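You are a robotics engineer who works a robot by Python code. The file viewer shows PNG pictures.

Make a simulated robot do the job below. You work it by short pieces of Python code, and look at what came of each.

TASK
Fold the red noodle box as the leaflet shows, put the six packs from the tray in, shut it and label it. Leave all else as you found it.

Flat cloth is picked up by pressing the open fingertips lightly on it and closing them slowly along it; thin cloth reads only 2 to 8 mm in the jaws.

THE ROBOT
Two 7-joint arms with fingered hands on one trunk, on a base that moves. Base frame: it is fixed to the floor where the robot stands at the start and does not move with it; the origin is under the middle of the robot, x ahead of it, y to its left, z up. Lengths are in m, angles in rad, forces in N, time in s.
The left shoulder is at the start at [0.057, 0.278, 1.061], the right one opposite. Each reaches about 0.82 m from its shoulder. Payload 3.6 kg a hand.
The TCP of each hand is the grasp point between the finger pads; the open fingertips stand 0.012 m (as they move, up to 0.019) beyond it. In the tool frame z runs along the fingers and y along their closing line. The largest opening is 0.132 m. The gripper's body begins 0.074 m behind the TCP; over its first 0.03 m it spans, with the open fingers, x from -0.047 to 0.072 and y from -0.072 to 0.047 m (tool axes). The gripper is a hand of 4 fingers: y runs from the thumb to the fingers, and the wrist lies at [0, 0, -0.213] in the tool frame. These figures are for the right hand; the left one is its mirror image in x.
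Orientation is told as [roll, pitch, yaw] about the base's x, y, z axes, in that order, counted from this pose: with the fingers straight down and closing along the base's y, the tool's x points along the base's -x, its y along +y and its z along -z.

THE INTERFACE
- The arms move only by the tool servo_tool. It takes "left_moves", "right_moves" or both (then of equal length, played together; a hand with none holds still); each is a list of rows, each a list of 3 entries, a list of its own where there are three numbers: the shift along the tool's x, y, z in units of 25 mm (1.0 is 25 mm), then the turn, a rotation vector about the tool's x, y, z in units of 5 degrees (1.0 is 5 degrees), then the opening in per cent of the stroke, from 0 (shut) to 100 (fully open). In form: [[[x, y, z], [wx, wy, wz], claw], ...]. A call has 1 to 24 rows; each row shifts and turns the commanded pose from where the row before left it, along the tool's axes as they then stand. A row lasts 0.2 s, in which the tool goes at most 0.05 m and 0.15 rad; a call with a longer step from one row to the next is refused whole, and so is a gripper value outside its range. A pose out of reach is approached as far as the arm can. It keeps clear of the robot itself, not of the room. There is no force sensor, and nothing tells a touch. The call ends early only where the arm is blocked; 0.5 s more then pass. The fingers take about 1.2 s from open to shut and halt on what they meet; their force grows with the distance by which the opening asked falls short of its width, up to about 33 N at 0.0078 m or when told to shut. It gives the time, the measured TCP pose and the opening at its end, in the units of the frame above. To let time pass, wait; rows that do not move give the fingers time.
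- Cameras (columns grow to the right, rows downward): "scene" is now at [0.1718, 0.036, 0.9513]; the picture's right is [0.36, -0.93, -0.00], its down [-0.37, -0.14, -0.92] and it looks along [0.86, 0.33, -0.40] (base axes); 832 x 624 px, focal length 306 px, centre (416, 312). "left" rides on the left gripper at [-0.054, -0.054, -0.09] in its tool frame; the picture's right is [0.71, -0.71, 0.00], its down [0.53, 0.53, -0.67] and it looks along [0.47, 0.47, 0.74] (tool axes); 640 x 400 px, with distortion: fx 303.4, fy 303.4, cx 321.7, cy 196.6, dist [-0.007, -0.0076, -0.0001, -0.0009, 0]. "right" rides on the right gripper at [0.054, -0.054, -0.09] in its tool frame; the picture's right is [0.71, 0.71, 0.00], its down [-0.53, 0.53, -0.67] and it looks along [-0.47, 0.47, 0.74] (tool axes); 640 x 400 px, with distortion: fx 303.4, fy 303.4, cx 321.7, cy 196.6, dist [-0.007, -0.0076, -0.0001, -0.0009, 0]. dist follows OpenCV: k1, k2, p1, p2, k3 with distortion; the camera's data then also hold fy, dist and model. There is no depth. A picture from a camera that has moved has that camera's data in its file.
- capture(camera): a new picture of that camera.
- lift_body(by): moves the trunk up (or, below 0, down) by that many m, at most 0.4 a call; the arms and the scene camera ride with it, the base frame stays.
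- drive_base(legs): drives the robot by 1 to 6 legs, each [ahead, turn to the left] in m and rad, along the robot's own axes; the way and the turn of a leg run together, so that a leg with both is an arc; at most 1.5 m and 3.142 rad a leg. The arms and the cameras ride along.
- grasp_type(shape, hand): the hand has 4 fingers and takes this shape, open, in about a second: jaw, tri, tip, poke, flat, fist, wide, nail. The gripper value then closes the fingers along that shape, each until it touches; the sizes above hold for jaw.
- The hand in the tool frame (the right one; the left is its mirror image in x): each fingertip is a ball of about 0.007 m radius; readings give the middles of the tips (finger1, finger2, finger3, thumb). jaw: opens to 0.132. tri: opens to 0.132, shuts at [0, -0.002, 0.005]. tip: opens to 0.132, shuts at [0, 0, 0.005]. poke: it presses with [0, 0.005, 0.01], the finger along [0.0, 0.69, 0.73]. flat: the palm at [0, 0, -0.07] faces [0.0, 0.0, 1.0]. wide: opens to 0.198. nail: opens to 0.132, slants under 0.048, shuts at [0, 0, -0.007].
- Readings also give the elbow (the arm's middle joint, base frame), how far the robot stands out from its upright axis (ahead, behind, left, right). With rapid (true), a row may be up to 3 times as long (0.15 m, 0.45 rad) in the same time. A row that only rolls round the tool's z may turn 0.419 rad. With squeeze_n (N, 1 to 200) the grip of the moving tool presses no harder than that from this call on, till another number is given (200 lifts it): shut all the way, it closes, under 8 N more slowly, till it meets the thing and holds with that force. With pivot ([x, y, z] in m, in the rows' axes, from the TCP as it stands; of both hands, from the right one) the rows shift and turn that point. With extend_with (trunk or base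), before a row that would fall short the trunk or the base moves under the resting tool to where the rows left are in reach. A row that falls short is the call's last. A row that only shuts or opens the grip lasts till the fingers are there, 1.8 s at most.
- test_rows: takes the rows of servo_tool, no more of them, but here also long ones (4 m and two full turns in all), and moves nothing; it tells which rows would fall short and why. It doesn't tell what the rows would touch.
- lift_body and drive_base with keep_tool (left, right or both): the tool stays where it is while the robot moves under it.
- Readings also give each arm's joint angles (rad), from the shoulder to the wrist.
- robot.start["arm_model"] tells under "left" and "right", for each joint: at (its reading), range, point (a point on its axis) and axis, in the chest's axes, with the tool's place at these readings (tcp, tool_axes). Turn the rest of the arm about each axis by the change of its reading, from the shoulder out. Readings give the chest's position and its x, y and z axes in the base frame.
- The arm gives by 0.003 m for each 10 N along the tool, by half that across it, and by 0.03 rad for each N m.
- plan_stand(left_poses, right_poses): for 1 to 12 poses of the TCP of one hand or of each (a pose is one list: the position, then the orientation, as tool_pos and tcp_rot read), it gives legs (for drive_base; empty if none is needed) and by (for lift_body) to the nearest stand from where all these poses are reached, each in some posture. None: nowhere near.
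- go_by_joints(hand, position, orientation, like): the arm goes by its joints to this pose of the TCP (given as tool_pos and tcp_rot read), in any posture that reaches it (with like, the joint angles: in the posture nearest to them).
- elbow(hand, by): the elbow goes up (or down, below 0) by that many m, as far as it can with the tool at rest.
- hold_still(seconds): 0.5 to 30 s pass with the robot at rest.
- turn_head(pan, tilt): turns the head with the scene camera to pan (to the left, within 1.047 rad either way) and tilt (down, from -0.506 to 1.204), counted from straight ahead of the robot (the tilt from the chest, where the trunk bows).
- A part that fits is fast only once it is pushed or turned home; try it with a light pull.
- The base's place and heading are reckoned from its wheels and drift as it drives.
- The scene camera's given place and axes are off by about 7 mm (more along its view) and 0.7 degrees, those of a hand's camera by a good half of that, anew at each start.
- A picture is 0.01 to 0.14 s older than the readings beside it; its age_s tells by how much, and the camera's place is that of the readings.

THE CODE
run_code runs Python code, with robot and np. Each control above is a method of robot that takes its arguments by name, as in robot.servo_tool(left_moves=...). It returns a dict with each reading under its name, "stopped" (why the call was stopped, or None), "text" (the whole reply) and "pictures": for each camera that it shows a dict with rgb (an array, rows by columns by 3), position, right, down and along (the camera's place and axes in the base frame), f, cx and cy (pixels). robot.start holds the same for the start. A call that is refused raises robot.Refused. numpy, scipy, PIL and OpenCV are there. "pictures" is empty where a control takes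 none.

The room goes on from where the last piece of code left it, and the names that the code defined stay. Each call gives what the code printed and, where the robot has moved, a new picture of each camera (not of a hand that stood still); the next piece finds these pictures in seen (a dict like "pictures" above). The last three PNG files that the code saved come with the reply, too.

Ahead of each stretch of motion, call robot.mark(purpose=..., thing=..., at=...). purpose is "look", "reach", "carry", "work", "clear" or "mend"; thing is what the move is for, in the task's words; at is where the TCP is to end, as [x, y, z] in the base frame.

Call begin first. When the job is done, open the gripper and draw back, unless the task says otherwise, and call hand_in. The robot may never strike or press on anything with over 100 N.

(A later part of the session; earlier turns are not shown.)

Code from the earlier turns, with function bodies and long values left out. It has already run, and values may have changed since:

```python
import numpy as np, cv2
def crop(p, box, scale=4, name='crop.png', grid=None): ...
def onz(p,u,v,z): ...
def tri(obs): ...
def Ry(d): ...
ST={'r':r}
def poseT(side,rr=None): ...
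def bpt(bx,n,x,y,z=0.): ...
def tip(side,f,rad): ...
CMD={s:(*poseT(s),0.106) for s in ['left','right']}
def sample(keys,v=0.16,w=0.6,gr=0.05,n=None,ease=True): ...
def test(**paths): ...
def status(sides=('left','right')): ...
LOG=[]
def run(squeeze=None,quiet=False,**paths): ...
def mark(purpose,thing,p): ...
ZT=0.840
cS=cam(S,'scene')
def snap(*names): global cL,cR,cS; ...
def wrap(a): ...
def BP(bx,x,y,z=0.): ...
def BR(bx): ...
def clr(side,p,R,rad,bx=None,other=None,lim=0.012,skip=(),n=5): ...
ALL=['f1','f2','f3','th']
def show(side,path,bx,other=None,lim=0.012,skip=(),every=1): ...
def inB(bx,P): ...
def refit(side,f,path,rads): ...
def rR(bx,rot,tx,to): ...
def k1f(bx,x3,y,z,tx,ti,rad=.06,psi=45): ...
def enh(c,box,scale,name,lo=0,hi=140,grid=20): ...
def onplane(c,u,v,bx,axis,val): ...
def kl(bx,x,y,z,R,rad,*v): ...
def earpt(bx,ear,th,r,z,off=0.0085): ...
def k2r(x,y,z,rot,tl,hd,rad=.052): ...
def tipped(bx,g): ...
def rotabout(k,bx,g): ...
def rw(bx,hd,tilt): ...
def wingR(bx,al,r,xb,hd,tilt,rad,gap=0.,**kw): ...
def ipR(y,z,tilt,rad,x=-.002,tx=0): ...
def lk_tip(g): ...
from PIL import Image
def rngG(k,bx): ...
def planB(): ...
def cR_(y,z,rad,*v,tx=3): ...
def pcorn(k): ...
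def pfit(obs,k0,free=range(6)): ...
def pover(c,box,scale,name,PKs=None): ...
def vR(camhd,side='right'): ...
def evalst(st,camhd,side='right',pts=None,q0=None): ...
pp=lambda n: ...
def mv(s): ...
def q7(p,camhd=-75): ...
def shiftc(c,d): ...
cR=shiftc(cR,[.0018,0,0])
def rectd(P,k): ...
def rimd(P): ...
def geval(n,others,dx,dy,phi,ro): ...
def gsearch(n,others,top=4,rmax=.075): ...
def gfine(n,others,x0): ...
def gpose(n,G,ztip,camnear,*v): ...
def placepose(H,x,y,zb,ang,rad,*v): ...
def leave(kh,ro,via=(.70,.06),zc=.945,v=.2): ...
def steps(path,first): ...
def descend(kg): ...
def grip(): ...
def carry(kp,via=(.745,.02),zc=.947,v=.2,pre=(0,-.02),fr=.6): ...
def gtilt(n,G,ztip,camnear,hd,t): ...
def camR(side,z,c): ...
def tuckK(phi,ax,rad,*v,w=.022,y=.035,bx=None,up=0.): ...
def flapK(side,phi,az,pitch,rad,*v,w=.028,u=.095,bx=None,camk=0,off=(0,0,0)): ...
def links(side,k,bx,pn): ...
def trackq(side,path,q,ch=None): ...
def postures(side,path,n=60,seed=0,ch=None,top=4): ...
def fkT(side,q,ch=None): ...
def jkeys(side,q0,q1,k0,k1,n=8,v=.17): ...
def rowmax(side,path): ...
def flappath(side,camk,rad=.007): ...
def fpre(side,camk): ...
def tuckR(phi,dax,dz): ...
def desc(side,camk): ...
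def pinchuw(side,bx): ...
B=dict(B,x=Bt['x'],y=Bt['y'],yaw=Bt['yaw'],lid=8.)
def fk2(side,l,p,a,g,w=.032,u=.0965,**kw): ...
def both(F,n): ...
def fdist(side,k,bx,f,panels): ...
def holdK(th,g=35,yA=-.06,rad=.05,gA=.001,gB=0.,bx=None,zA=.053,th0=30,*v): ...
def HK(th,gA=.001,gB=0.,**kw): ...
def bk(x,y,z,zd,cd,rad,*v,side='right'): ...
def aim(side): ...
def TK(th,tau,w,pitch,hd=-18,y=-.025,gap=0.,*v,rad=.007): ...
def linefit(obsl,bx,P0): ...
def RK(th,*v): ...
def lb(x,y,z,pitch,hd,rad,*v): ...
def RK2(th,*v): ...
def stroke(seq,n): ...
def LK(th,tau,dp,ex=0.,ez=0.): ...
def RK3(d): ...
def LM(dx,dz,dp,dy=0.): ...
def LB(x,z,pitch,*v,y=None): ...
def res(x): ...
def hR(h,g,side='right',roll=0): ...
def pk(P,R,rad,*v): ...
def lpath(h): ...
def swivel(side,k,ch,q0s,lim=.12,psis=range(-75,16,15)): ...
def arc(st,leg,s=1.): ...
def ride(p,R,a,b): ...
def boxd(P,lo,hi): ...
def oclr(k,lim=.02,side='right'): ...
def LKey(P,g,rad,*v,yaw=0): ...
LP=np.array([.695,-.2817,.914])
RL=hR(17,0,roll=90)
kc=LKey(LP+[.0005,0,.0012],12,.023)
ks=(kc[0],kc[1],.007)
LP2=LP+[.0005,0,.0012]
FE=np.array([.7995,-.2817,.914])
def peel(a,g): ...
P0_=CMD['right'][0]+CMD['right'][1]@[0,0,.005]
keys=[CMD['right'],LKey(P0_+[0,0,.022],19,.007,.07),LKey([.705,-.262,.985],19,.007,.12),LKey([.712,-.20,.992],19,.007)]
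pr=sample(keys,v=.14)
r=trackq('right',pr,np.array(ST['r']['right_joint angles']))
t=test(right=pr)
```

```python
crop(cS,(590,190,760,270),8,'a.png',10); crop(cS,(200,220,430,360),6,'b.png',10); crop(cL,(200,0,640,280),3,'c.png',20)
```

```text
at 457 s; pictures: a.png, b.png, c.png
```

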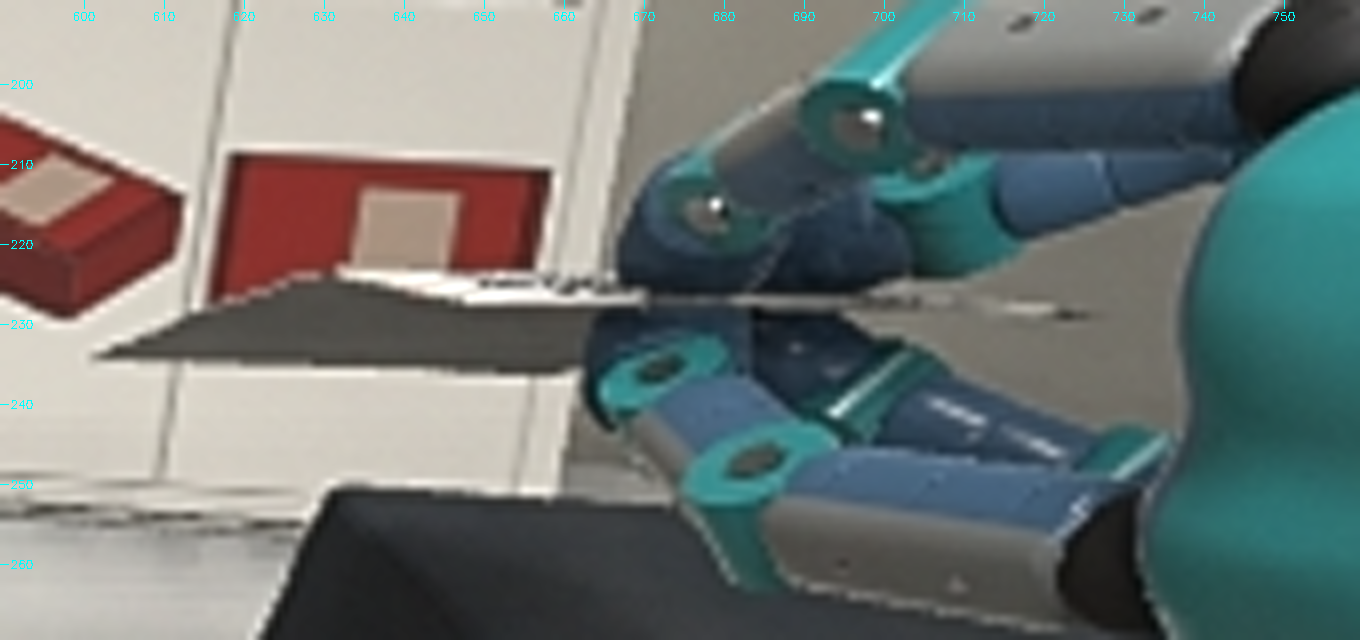

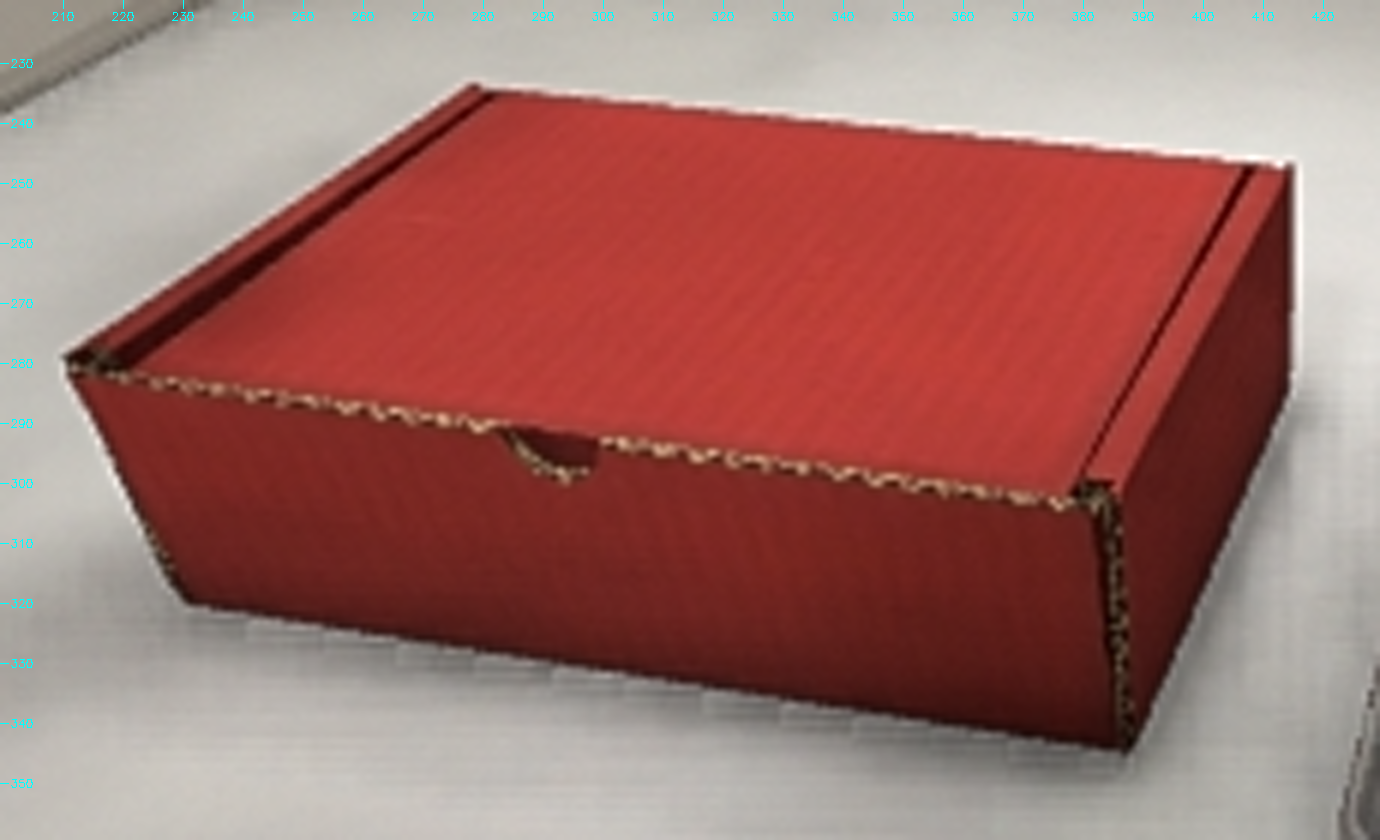

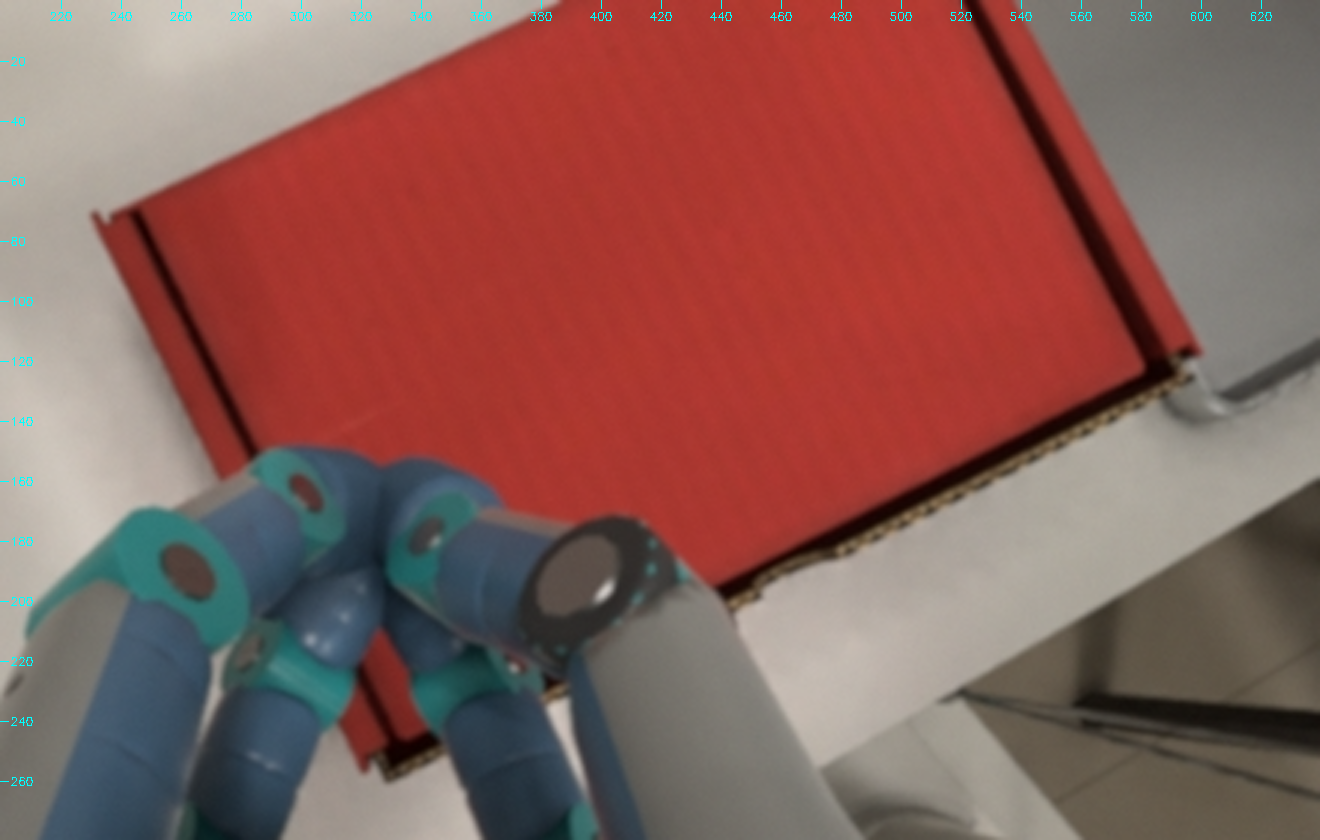

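```python
T_={}
for n,a,b in [('BL',(282.7,235),(246.5,68.5)),('FR',(377.8,300.7),(581.5,122.5)),('FL',(222.5,281.3),(332.2,245.5)),('oLb',(278.5,233.5),(231.2,69.8)),('oLf',(210.2,278.8),(320.8,256.8)),('oRf',(385.8,300.2),(600.2,116.8))]:
    P,e=tri([(cS,*a),(cL,*b)]); T_[n]=P; print(n,P.round(4),np.round(e,1),inB(B,P).round(4))
print('BR',onz(cS,406.3,247,T_['BL'][2]),'oRb',onz(cS,414.8,246.8,T_['oLb'][2]))
p,R=poseT('right'); Pn=p+R@[0,0,.005]; Rl=R@RL.T
for n,a,b in [('farL',(601,234.3),(347.7,88)),('nearL',(648.3,227.8),(330,239.5)),('nearR',(725.8,228.9),(329,135))]:
    P,e=tri([(cS,*a),(cR,*b)]); print(n,P.round(4),np.round(e,1),'in label frame',(Rl.T@(P-Pn)).round(4))
```

```text
BL [0.798 0.33  0.91 ] [0.5 1.2] [[0.077 0.103 0.069]]
FR [0.638 0.123 0.906] [1.3 2.3] [[-0.076 -0.11   0.065]]
FL [0.651 0.339 0.905] [0.8 1.1] [[-0.07   0.106  0.064]]
oLb [0.803 0.341 0.909] [0.5 1.1] [[0.082 0.113 0.068]]
oLf [0.647 0.351 0.909] [0.2 0.3] [[-0.073  0.118  0.069]]
oRf [0.635 0.112 0.91 ] [1.  1.9] [[-0.078 -0.121  0.069]]
BR [0.785 0.116 0.91 ] oRb [0.789 0.103 0.909]
farL [ 0.798 -0.162  0.944] [0.5 1.1] in label frame [ 0.097  0.039 -0.017]
nearL [ 0.697 -0.162  0.993] [0.5 1.1] in label frame [-0.014  0.039 -0.004]
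nearR [ 0.7   -0.236  0.995] [0.9 3. ] in label frame [-0.012 -0.035 -0.001]
at 457 s; pictures: none, as the robot has not moved
```

```python
B.update(x=.7183,y=.227,yaw=-3.4,lid=95.2,back=88.5); B['lid']=93.2; X,Y,Z=BR(B).T
print(inB(B,bpt(B,'lid',.1455,0,-.0012)),inB(B,bpt(B,'lid',.2945,0,-.0012)))
def lidz(x): return .0695+(x-.078)*.030
FAR=np.array([.100,0,-.017])
def PK_(x,H,g,rad=.007,*v,y=-.0212,yaw=0): return LKey(BP(B,x,y,lidz(x)+H),g,rad,*v,yaw=B['yaw']+yaw)
f=Ry(19)@FAR; print(f)
kA=PK_(.0575-f[0],-f[2]+.0025+.012,19)
keys=[CMD['right'],LKey([.705,-.03,1.0],19,.007,yaw=-1),LKey([.69,.14,.995],19,.007,yaw=-3),(*kA,.1)]
pr=sample(keys,v=.17)
lay=[PK_(.0575-f[0],-f[2]+.0025,19),PK_(-.038,.038,21),PK_(-.0425,.023,26)]
r=trackq('right',pr+lay,np.array(ST['r']['right_joint angles'])); print(r[0][[0,4,8,-4,-1]].round(2),r[1][::2].round(3).tolist(),r[2:])
print('elbow-post',np.hypot(r[1][:,0]-.557,np.maximum(r[1][:,1]+.474,0)).min())
for k in [pr[-1]]+lay: print(k[0].round(3),clr('right',*k,B,('left',*CMD['left']),lim=.02,skip=('tuck','dL','dR')))
t=test(right=pr+lay); print(t[:200],len(pr),rowmax('right',pr))
```

```text
[[0.078 0.    0.07 ]] [[-0.071 -0.     0.066]]
[ 0.089  0.    -0.049]
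[[-0.03  0.54 -0.27  2.27 -0.02 -0.87 -1.7 ]
 [ 0.14  0.18 -0.51  2.15 -0.37 -1.06 -1.71]
 [ 0.28 -0.16 -0.67  1.8  -0.73 -1.08 -1.56]
 [ 0.52 -0.37 -0.75  1.26 -0.93 -1.09 -1.18]
 [ 0.5  -0.37 -0.76  1.22 -0.84 -1.1  -1.16]] [[0.309, -0.424, 0.963], [0.327, -0.366, 0.942], [0.339, -0.305, 0.932], [0.345, -0.243, 0.934], [0.348, -0.185, 0.946], [0.352, -0.142, 0.964], [0.358, -0.116, 0.981], [0.375, -0.108, 0.992], [0.37, -0.11, 0.989]] (np.float64(0.02999999999999997), np.float64(0.10976162703989734))
elbow-post 0.2510816539211993
[0.681 0.207 0.972] 
[0.681 0.207 0.96 ] 
[0.675 0.207 0.947] f1p/front:10 f1p/lid:12
[0.67  0.207 0.932] f1p/front:-3 f1m/lid:2
every row is in reach
right fingertips at the last pose, as now bent (base frame): [[0.703, 0.05, 0.925], [0.702, 0.058, 0.925], [0.705, 0.056, 0.934], [0.705, 0.047, 0.933]] 15 (np.float64(0.037), np.float64(0.007))
at 457 s; pictures: scene
```

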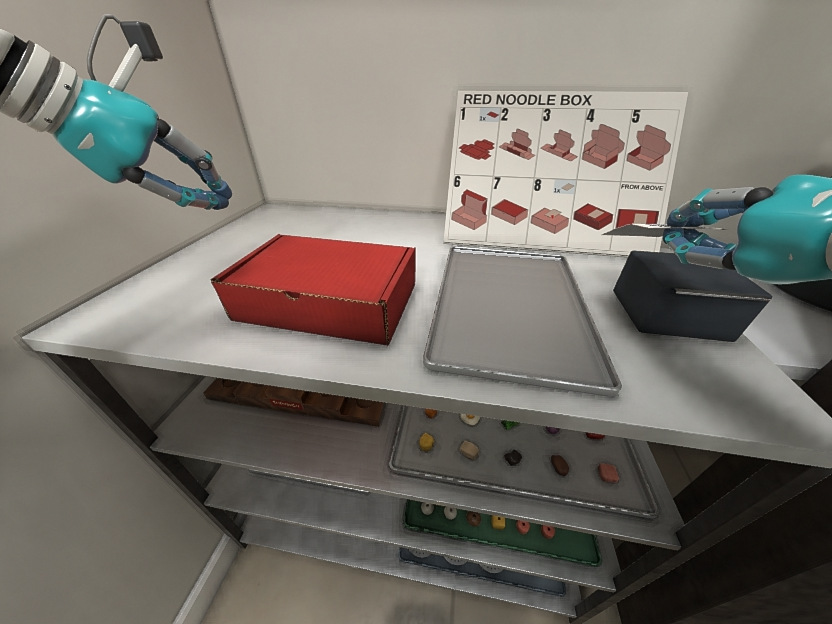

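```python
mark('carry','label',pr[-1][0]); run(right=pr); print(ST['r']['right_fingertips'])
snap(); crop(cL,(200,0,640,280),3,'c.png',20); crop(cS,(200,170,460,360),5,'b.png',10)
```

```text
right p [0.68  0.207 0.97 ] dev mm [-0.7  0.3 -1.6] rot dev deg [-0.36 -0.12  0.2 ] open 0.0017 elbow [ 0.474 -0.133  1.039] q [ 0.89 -0.12 -1.17  1.29 -0.48 -1.39 -0.83]
[[0.0046, 0.0001, 0.0053], [0.0002, 0.0058, 0.0051], [-0.0058, 0.0005, 0.0056], [0.0004, -0.0071, 0.0054]]
at 462 s; pictures: scene, right, c.png, b.png
```

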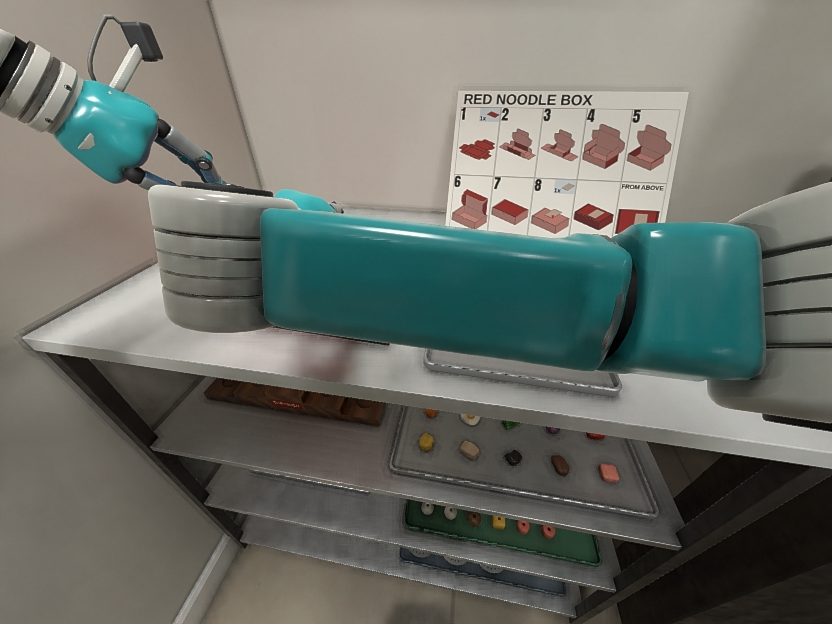

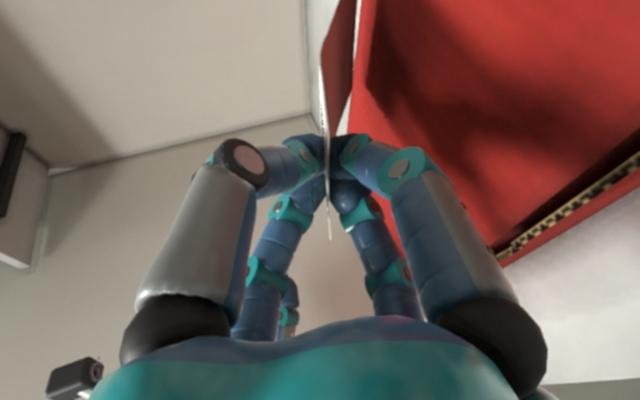

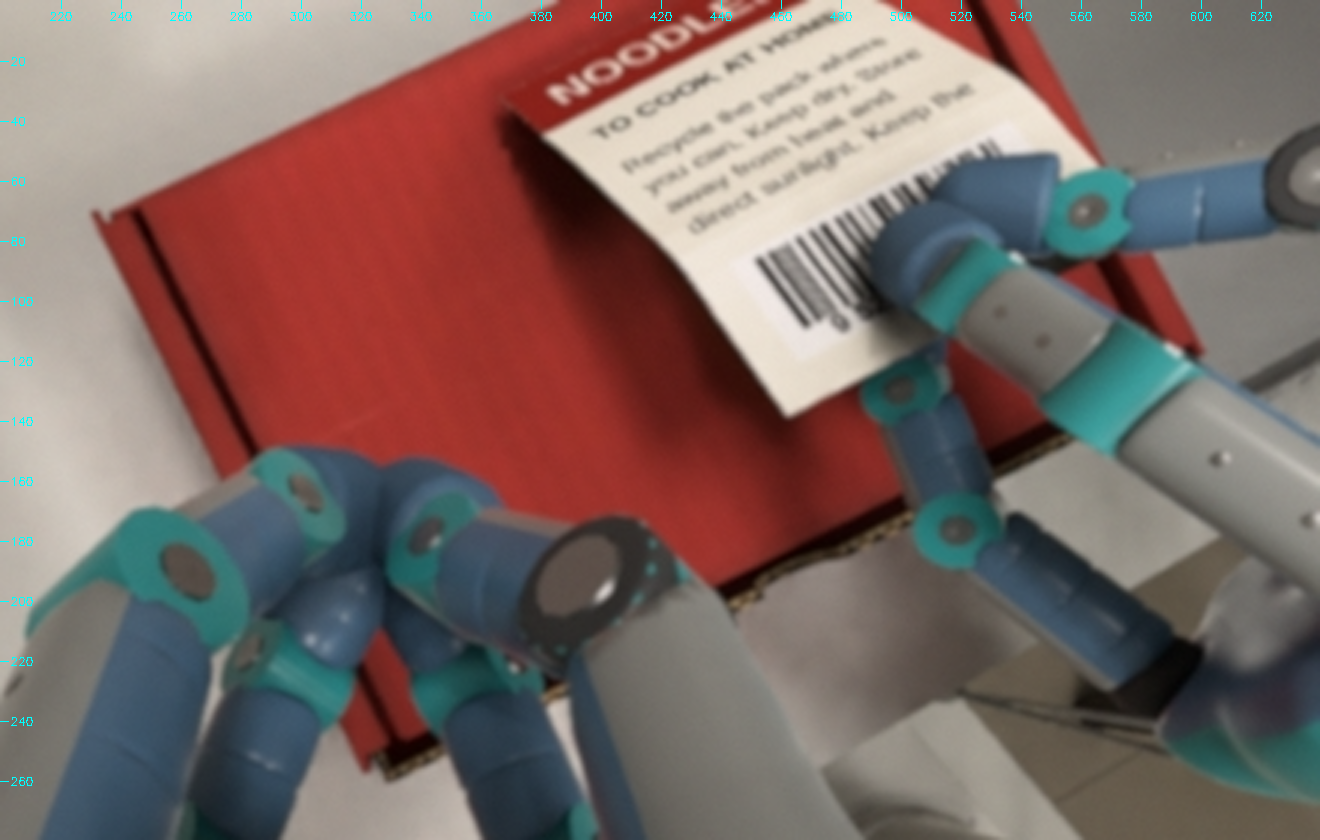

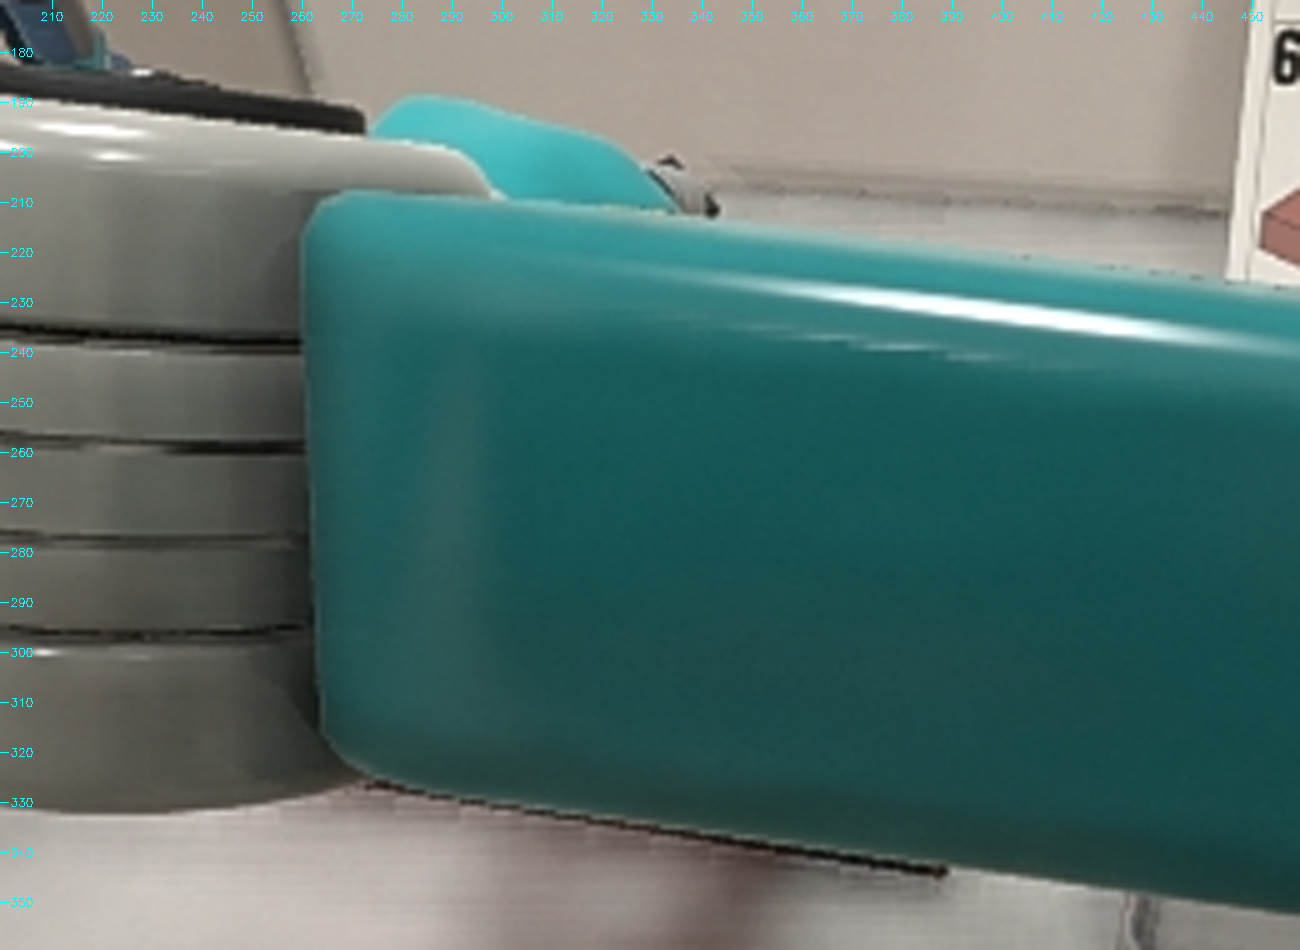

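```python
crop(cR,(280,0,400,260),4,'b.png',10)
for n,a,b in [('farL',(366.8,31.8),(349,85)),('nearL',(462.5,139.2),(330,239))]:
    P,e=tri([(cL,*a),(cR,*b)]); print(n,P.round(4),np.round(e,1),inB(B,P).round(4))
for n,uv,z in [('BL',(246.5,68.5),.0697),('FR',(581.5,122.5),.0655),('FL',(332.2,245.5),.0655),('Redge',(521,0),.0697),('back',(386,0),.0697)]: print(n,inB(B,onz(cL,*uv,ZT+.001+z)).round(4))
p,R=poseT('right'); print('pinch',inB(B,p+R@[0,0,.005]).round(4))
for n,uv,z in [('far edge',(403,12),.083),('far edge2',(417,4),.083),('near edge',(487,127),.1335),('hdr L',(380.5,43.5),.092),('hdr R',(466,-.5),.092)]: print(n,inB(B,onz(cL,*uv,ZT+.001+z)).round(4))
```

```text
farL [0.776 0.242 0.919] [1.5 1.4] [[0.056 0.018 0.079]]
nearL [0.674 0.249 0.97 ] [0.4 0.4] [[-0.045  0.019  0.129]]
BL [[0.074 0.109 0.07 ]]
FR [[-0.074 -0.103  0.066]]
FL [[-0.073  0.11   0.066]]
Redge [[ 0.031 -0.103  0.07 ]]
back [[ 0.076 -0.009  0.07 ]]
pinch [[-0.032 -0.021  0.128]]
far edge [[ 0.055 -0.009  0.083]]
far edge2 [[ 0.056 -0.021  0.083]]
near edge [[-0.045  0.007  0.134]]
hdr L [[0.038 0.019 0.092]]
hdr R [[ 0.04  -0.048  0.092]]
at 462 s; pictures: b.png
```

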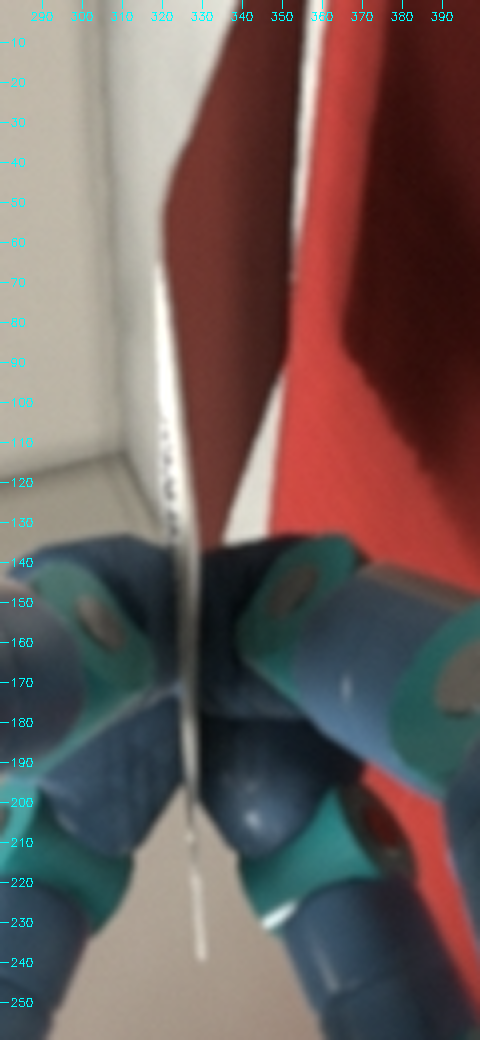

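```python
yL=-.0183
lay=[CMD['right'],PK_(-.0298,.054,19,.007,.05,y=yL),PK_(-.0345,.043,21.5,.007,.05,y=yL),PK_(-.0378,.034,26,.007,.05,y=yL),PK_(-.0398,.0275,31,.007,.04,y=yL)]
pr=sample(lay,v=.05,w=.3)
for k in pr[-3:]: print(k[0].round(3),clr('right',*k,B,lim=.02,skip=('tuck','dL','dR')))
t=test(right=pr); print(t[:30],len(pr))
if t.startswith('every'):
    mark('carry','label',pr[-1][0]); run(right=pr); print(ST['r']['right_fingertips'])
    snap(); crop(cL,(200,0,640,280),3,'c.png',20)
```

```text
[0.675 0.21  0.942] f1p/front:8 f1p/lid:11
[0.674 0.21  0.938] f1p/front:6 f1p/lid:10
[0.673 0.21  0.937] f1p/front:5 f1p/lid:9
every row is in reach
right fi 7
right p [0.673 0.21  0.935] dev mm [-0.6  0.5 -1.9] rot dev deg [-0.33 -0.04  0.02] open 0.0018 elbow [ 0.478 -0.131  1.044] q [ 0.91 -0.13 -1.15  1.25 -0.26 -1.36 -0.81]
[[0.0046, 0.0001, 0.0053], [0.0002, 0.0058, 0.0051], [-0.0058, 0.0005, 0.0056], [0.0004, -0.0071, 0.0054]]
at 464 s; pictures: scene, right, c.png
```

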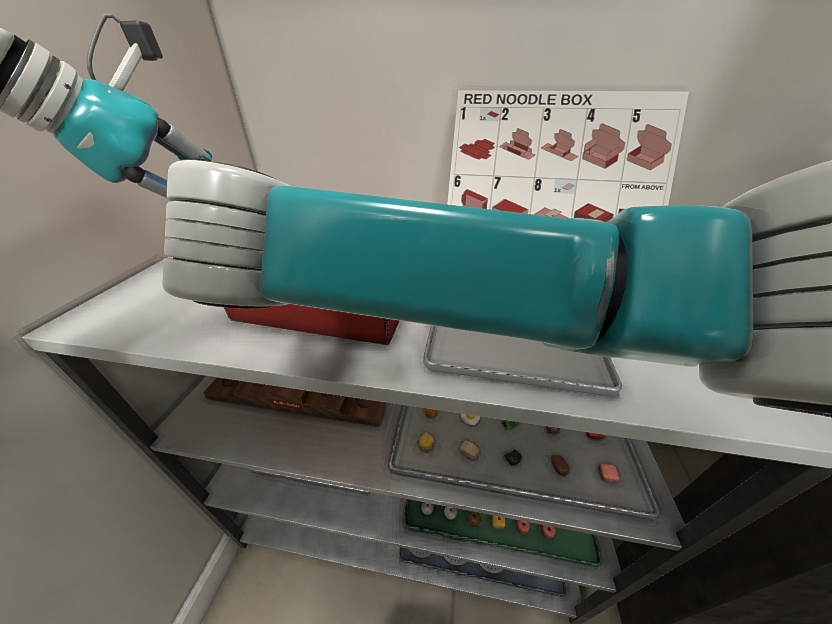

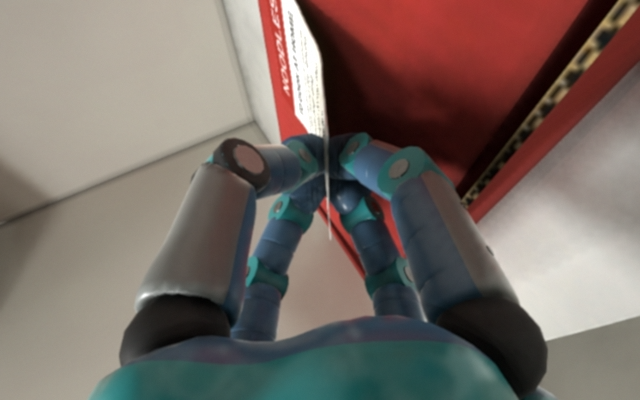

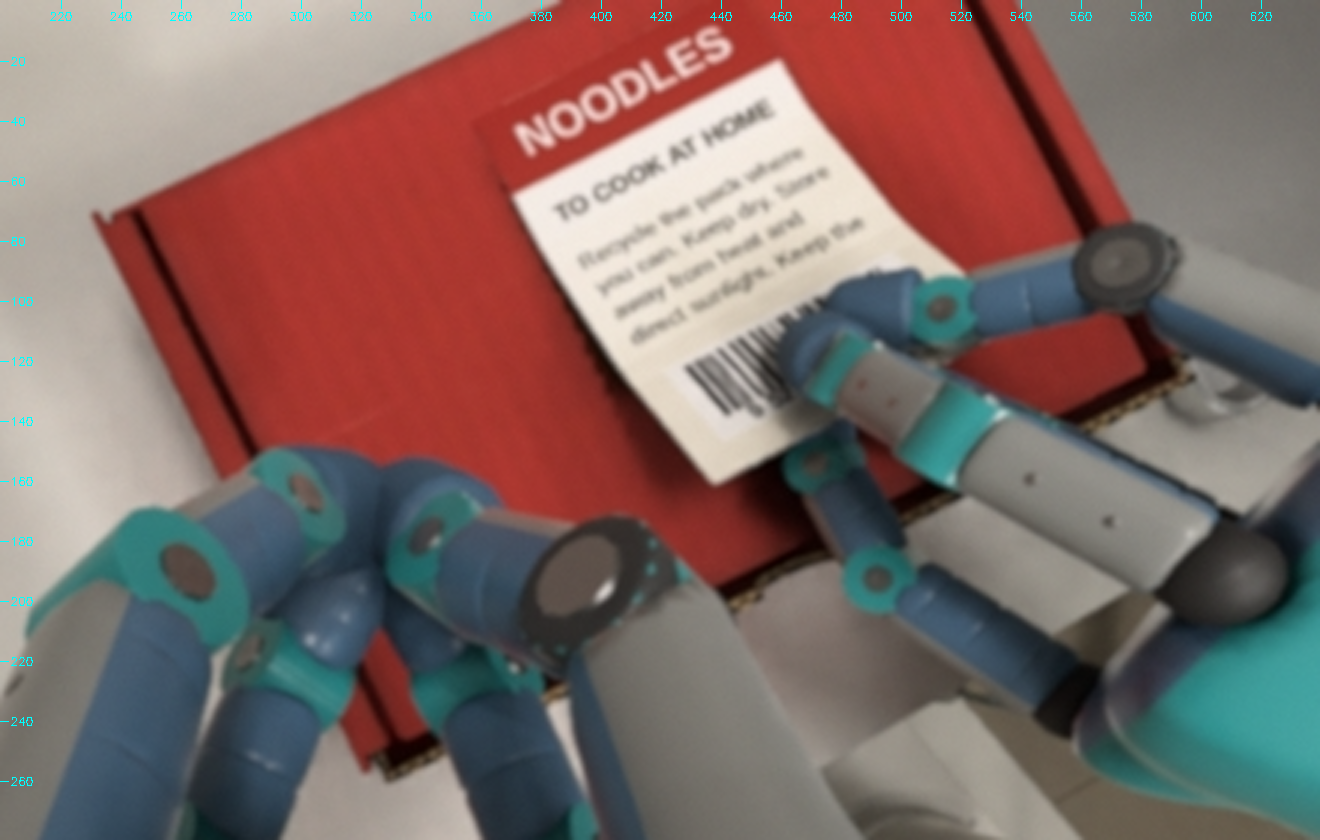

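```python
off=np.array([.001,.003,0])
for n,uv,z in [('farL',(357.2,38.8),.0697),('far',(429.5,3.5),.0697),('hdrL',(370.2,64.8),.071),('hdrR',(459.5,19.2),.071)]: print(n,(inB(B,onz(cL,*uv,ZT+.001+z))[0]-off).round(4))
print(tri([(cL,370.2,64.8),(cR,296,112)]))
def LPress(x,y,dz,pitch=66,hd=-68,*v,rad=.007):
    R=BR(B)@hR(hd,pitch,'left'); T=np.array([R@tip('left',f,rad) for f in ALL]); lo=T[np.argsort(T[:,2])[:2]].mean(0)
    return (BP(B,x,y,lidz(x)+.0085+dz)-lo,R,rad,*v)
kP=LPress(.041,-.016,-.0025)
keys=[CMD['left'],LPress(.02,.035,.06,60,-56),LPress(.041,-.014,.018),(*kP,.04)]
pl=sample(keys,v=.15)
show('left',pl,B,other=('right',*CMD['right']),lim=.012,skip=('tuck','dL','dR'))
r=trackq('left',pl,np.array(ST['r']['left_joint angles'])); print(r[0][-1].round(2),r[1][[0,-1]].round(3),r[2:]); print(test(left=pl)[:30],len(pl))
```

```text
farL [0.057 0.021 0.07 ]
far [ 0.058 -0.041  0.07 ]
hdrL [0.034 0.022 0.071]
hdrR [ 0.037 -0.055  0.071]
(array([0.756, 0.248, 0.908]), [0.0472868480255282, 0.11205875044749512])
  7 [0.759 0.208 0.94 ] f3p-f3t/other:30
  8 [0.759 0.207 0.93 ] f2t/lid:5 f3p-f3t/other:27
  9 [0.759 0.206 0.924] f3t/lid:-1 f3p-f3t/other:26
  10 [0.759 0.206 0.922] f3t/lid:-3 f3p-f3t/other:26
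[ 1.07  0.3  -0.6   0.85  1.14 -1.41  1.4 ] [[0.316 0.474 1.042]
 [0.449 0.354 1.113]] (np.float64(0.5333314039228332), np.float64(0.1566284125232893))
every row is in reach
left fin 11
at 464 s; pictures: scene
```

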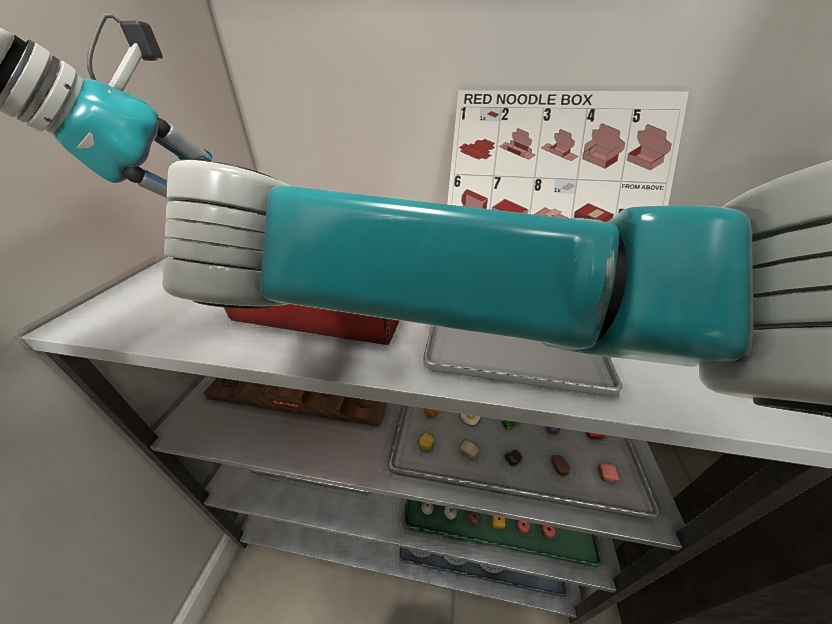

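```python
kP=LPress(.040,-.016,-.004)
keys=[CMD['left'],LPress(.02,.035,.06,60,-56),LPress(.040,-.015,.018),(*kP,.04)]
pl=sample(keys,v=.15)
mark('work','label',kP[0]); run(left=pl); status(['right'])
snap(); crop(cR,(180,0,500,300),3,'b.png',20)
```

```text
left p [0.759 0.205 0.925] dev mm [ 0.9 -1.4  4.3] rot dev deg [ 0.03 -0.34 -0.34] open 0.0 elbow [0.449 0.353 1.113] q [ 1.06  0.3  -0.58  0.86  1.12 -1.42  1.4 ]
right p [0.675 0.209 0.937] dev mm [ 1.2 -0.6 -0.3] rot dev deg [-0.27 -0.23 -0.14] open 0.0013 elbow [ 0.478 -0.132  1.047] q [ 0.91 -0.13 -1.15  1.25 -0.26 -1.36 -0.81]
at 467 s; pictures: scene, left, b.png
```

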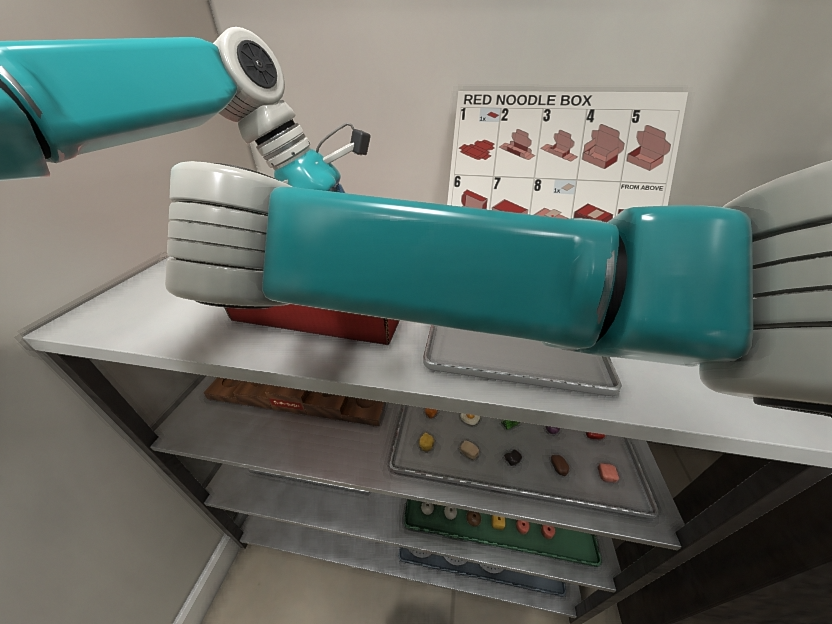

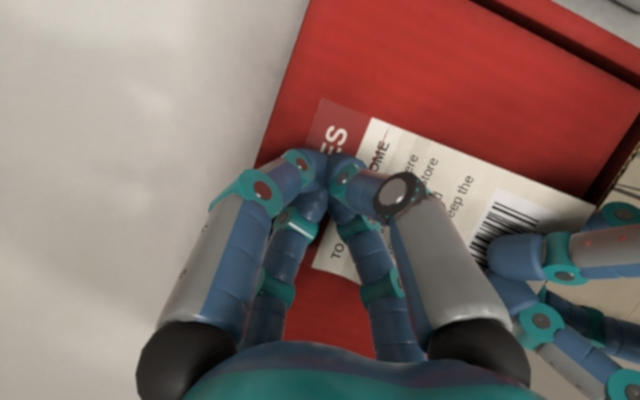

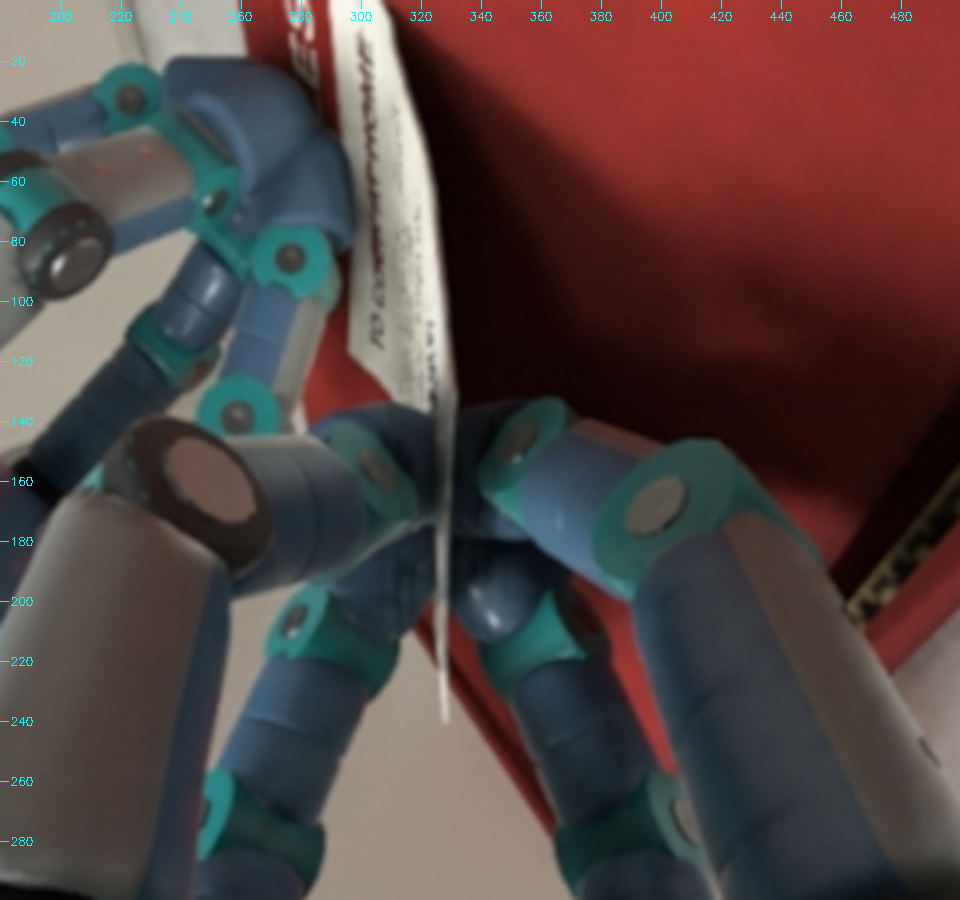

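```python
def RPress(x,y,dz,pitch=48,hd=10,*v,rad=.007):
    R=BR(B)@hR(hd,pitch,roll=90); T=np.array([R@tip('right',f,rad) for f in ALL]); lo=T[np.argsort(T[:,2])[:2]].mean(0)
    return (BP(B,x,y,lidz(x)+.0085+dz)-lo,R,rad,*v)
k1=PK_(-.0398,.0295,31,.015,y=yL); k2=PK_(-.070,.036,31,.015,.08,y=yL)
k3=RPress(-.074,-.018,.036,40,14,rad=.011); k4=RPress(-.045,-.018,.034,46,12)
pr=[k1,k1]+sample([k1,k2,k3,k4],v=.12)
show('right',pr,B,other=('left',*CMD['left']),lim=.008,skip=('tuck','dL','dR'))
for x in (0,-.005,-.01,-.05):
    k=RPress(x,-.018,0); print(x,clr('right',*k,B,('left',*CMD['left']),skip=('tuck','dL','dR')))
r=trackq('right',pr+[RPress(-.008,-.018,0),RPress(-.052,-.018,0)],np.array(ST['r']['right_joint angles'])); print(r[0][-3:].round(2),r[2:])
t=test(right=pr+[RPress(-.02,-.018,.015),RPress(-.008,-.018,0),RPress(-.052,-.018,0)]); print(t[:30],len(pr))
if t.startswith('every'):
    mark('clear','label',pr[-1][0]); run(right=pr); status(['left']); snap(); crop(cR,(180,0,560,300),3,'b.png',20); Image.fromarray(cL['rgb']).resize((1280,800),Image.LANCZOS).save('l.png')
```

```text
0 [0.673 0.21  0.939] f1p/front:5 f1t/lid:6 f3t-f3p/other:22
  1 [0.673 0.21  0.939] f1p/front:5 f1t/lid:6 f3t-f3p/other:22
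  2 [0.663 0.21  0.939] f1m/front:6 f1t/lid:7
  3 [0.648 0.211 0.942] f1t/front:6
  8 [0.672 0.212 0.956] f3m-palm/other:27
0 f3p-f3p/other:-11 f2t/lid:-1
-0.005 f3t-f3p/other:-9 f2t/lid:-1
-0.01 f3t-f3p/other:-7 f2t/lid:-1
-0.05 f2t/lid:-1 f2m/front:3 f3t-f3p/other:29
[[ 1.04 -0.22 -0.95  1.12  0.02 -1.53 -1.08]
 [ 1.09 -0.26 -0.91  0.86  0.05 -1.36 -1.08]
 [ 1.01 -0.26 -0.97  1.03  0.   -1.48 -1.04]] (np.float64(0.13859409965824282), np.float64(0.26077389052688704))
right hand would fall short: r 9
at 467 s; pictures: scene
```

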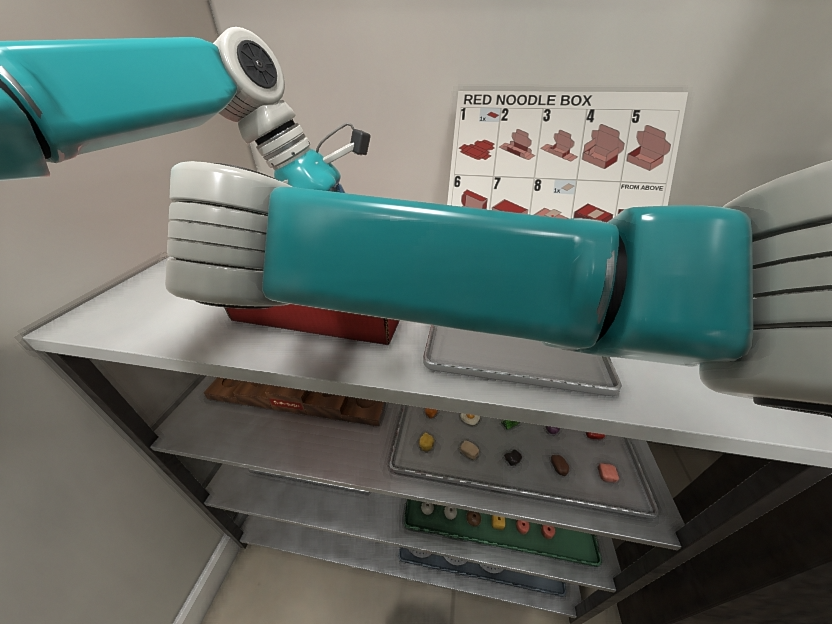

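```python
k1=PK_(-.0398,.0295,31,.015,y=yL); k2=PK_(-.068,.036,31,.015,.08,y=yL-.003)
k3=PK_(-.085,.052,28,.022,y=-.08,yaw=4); k4=(np.array([.635,-.06,.985]),hR(22,20,roll=90),.045)
pr=[k1,k1]+sample([k1,k2,k3,k4],v=.17)
show('right',pr,B,other=('left',*CMD['left']),lim=.008,skip=('tuck','dL','dR'))
r=trackq('right',pr,np.array(ST['r']['right_joint angles'])); print(r[0][-1].round(2),r[1][::3].round(2).tolist(),r[2:])
t=test(right=pr); print(t[:200],len(pr))
if t.startswith('every'):
    mark('clear','label',pr[-1][0]); run(right=pr); status(['left']); snap(); crop(cS,(200,170,460,360),5,'b.png',10); Image.fromarray(cL['rgb']).resize((1280,800),Image.LANCZOS).save('l.png')
```

```text
0 [0.673 0.21  0.939] f1p/front:5 f1t/lid:6 f3t-f3p/other:22
  1 [0.673 0.21  0.939] f1p/front:5 f1t/lid:6 f3t-f3p/other:22
  2 [0.665 0.21  0.94 ] f1m/front:6 f1t/lid:7
  3 [0.652 0.209 0.942] f1t/front:7
[ 0.64  0.8  -1.27  2.34 -0.39 -1.41 -0.91] [[0.48, -0.13, 1.04], [0.47, -0.13, 1.04], [0.49, -0.21, 1.02], [0.5, -0.3, 1.02], [0.49, -0.4, 1.05]] (np.float64(0.168289026039937), np.float64(0.20982195789652147))
every row is in reach
right fingertips at the last pose, as now bent (base frame): [[0.61, -0.203, 0.98], [0.607, -0.195, 0.979], [0.611, -0.195, 0.987], [0.613, -0.204, 0.988]] 14
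right p [ 0.634 -0.061  0.985] dev mm [-1.2 -1.  -0.3] rot dev deg [-0.1  -0.07 -0.04] open 0.0754 elbow [ 0.488 -0.422  1.059] q [ 0.64  0.8  -1.28  2.35 -0.4  -1.42 -0.91]
left p [0.759 0.205 0.924] dev mm [ 1.2 -0.9  4. ] rot dev deg [ 0.05 -0.42 -0.27] open 0.0 elbow [0.449 0.353 1.113] q [ 1.06  0.3  -0.58  0.86  1.12 -1.42  1.4 ]
at 471 s; pictures: scene, right, b.png, l.png
```

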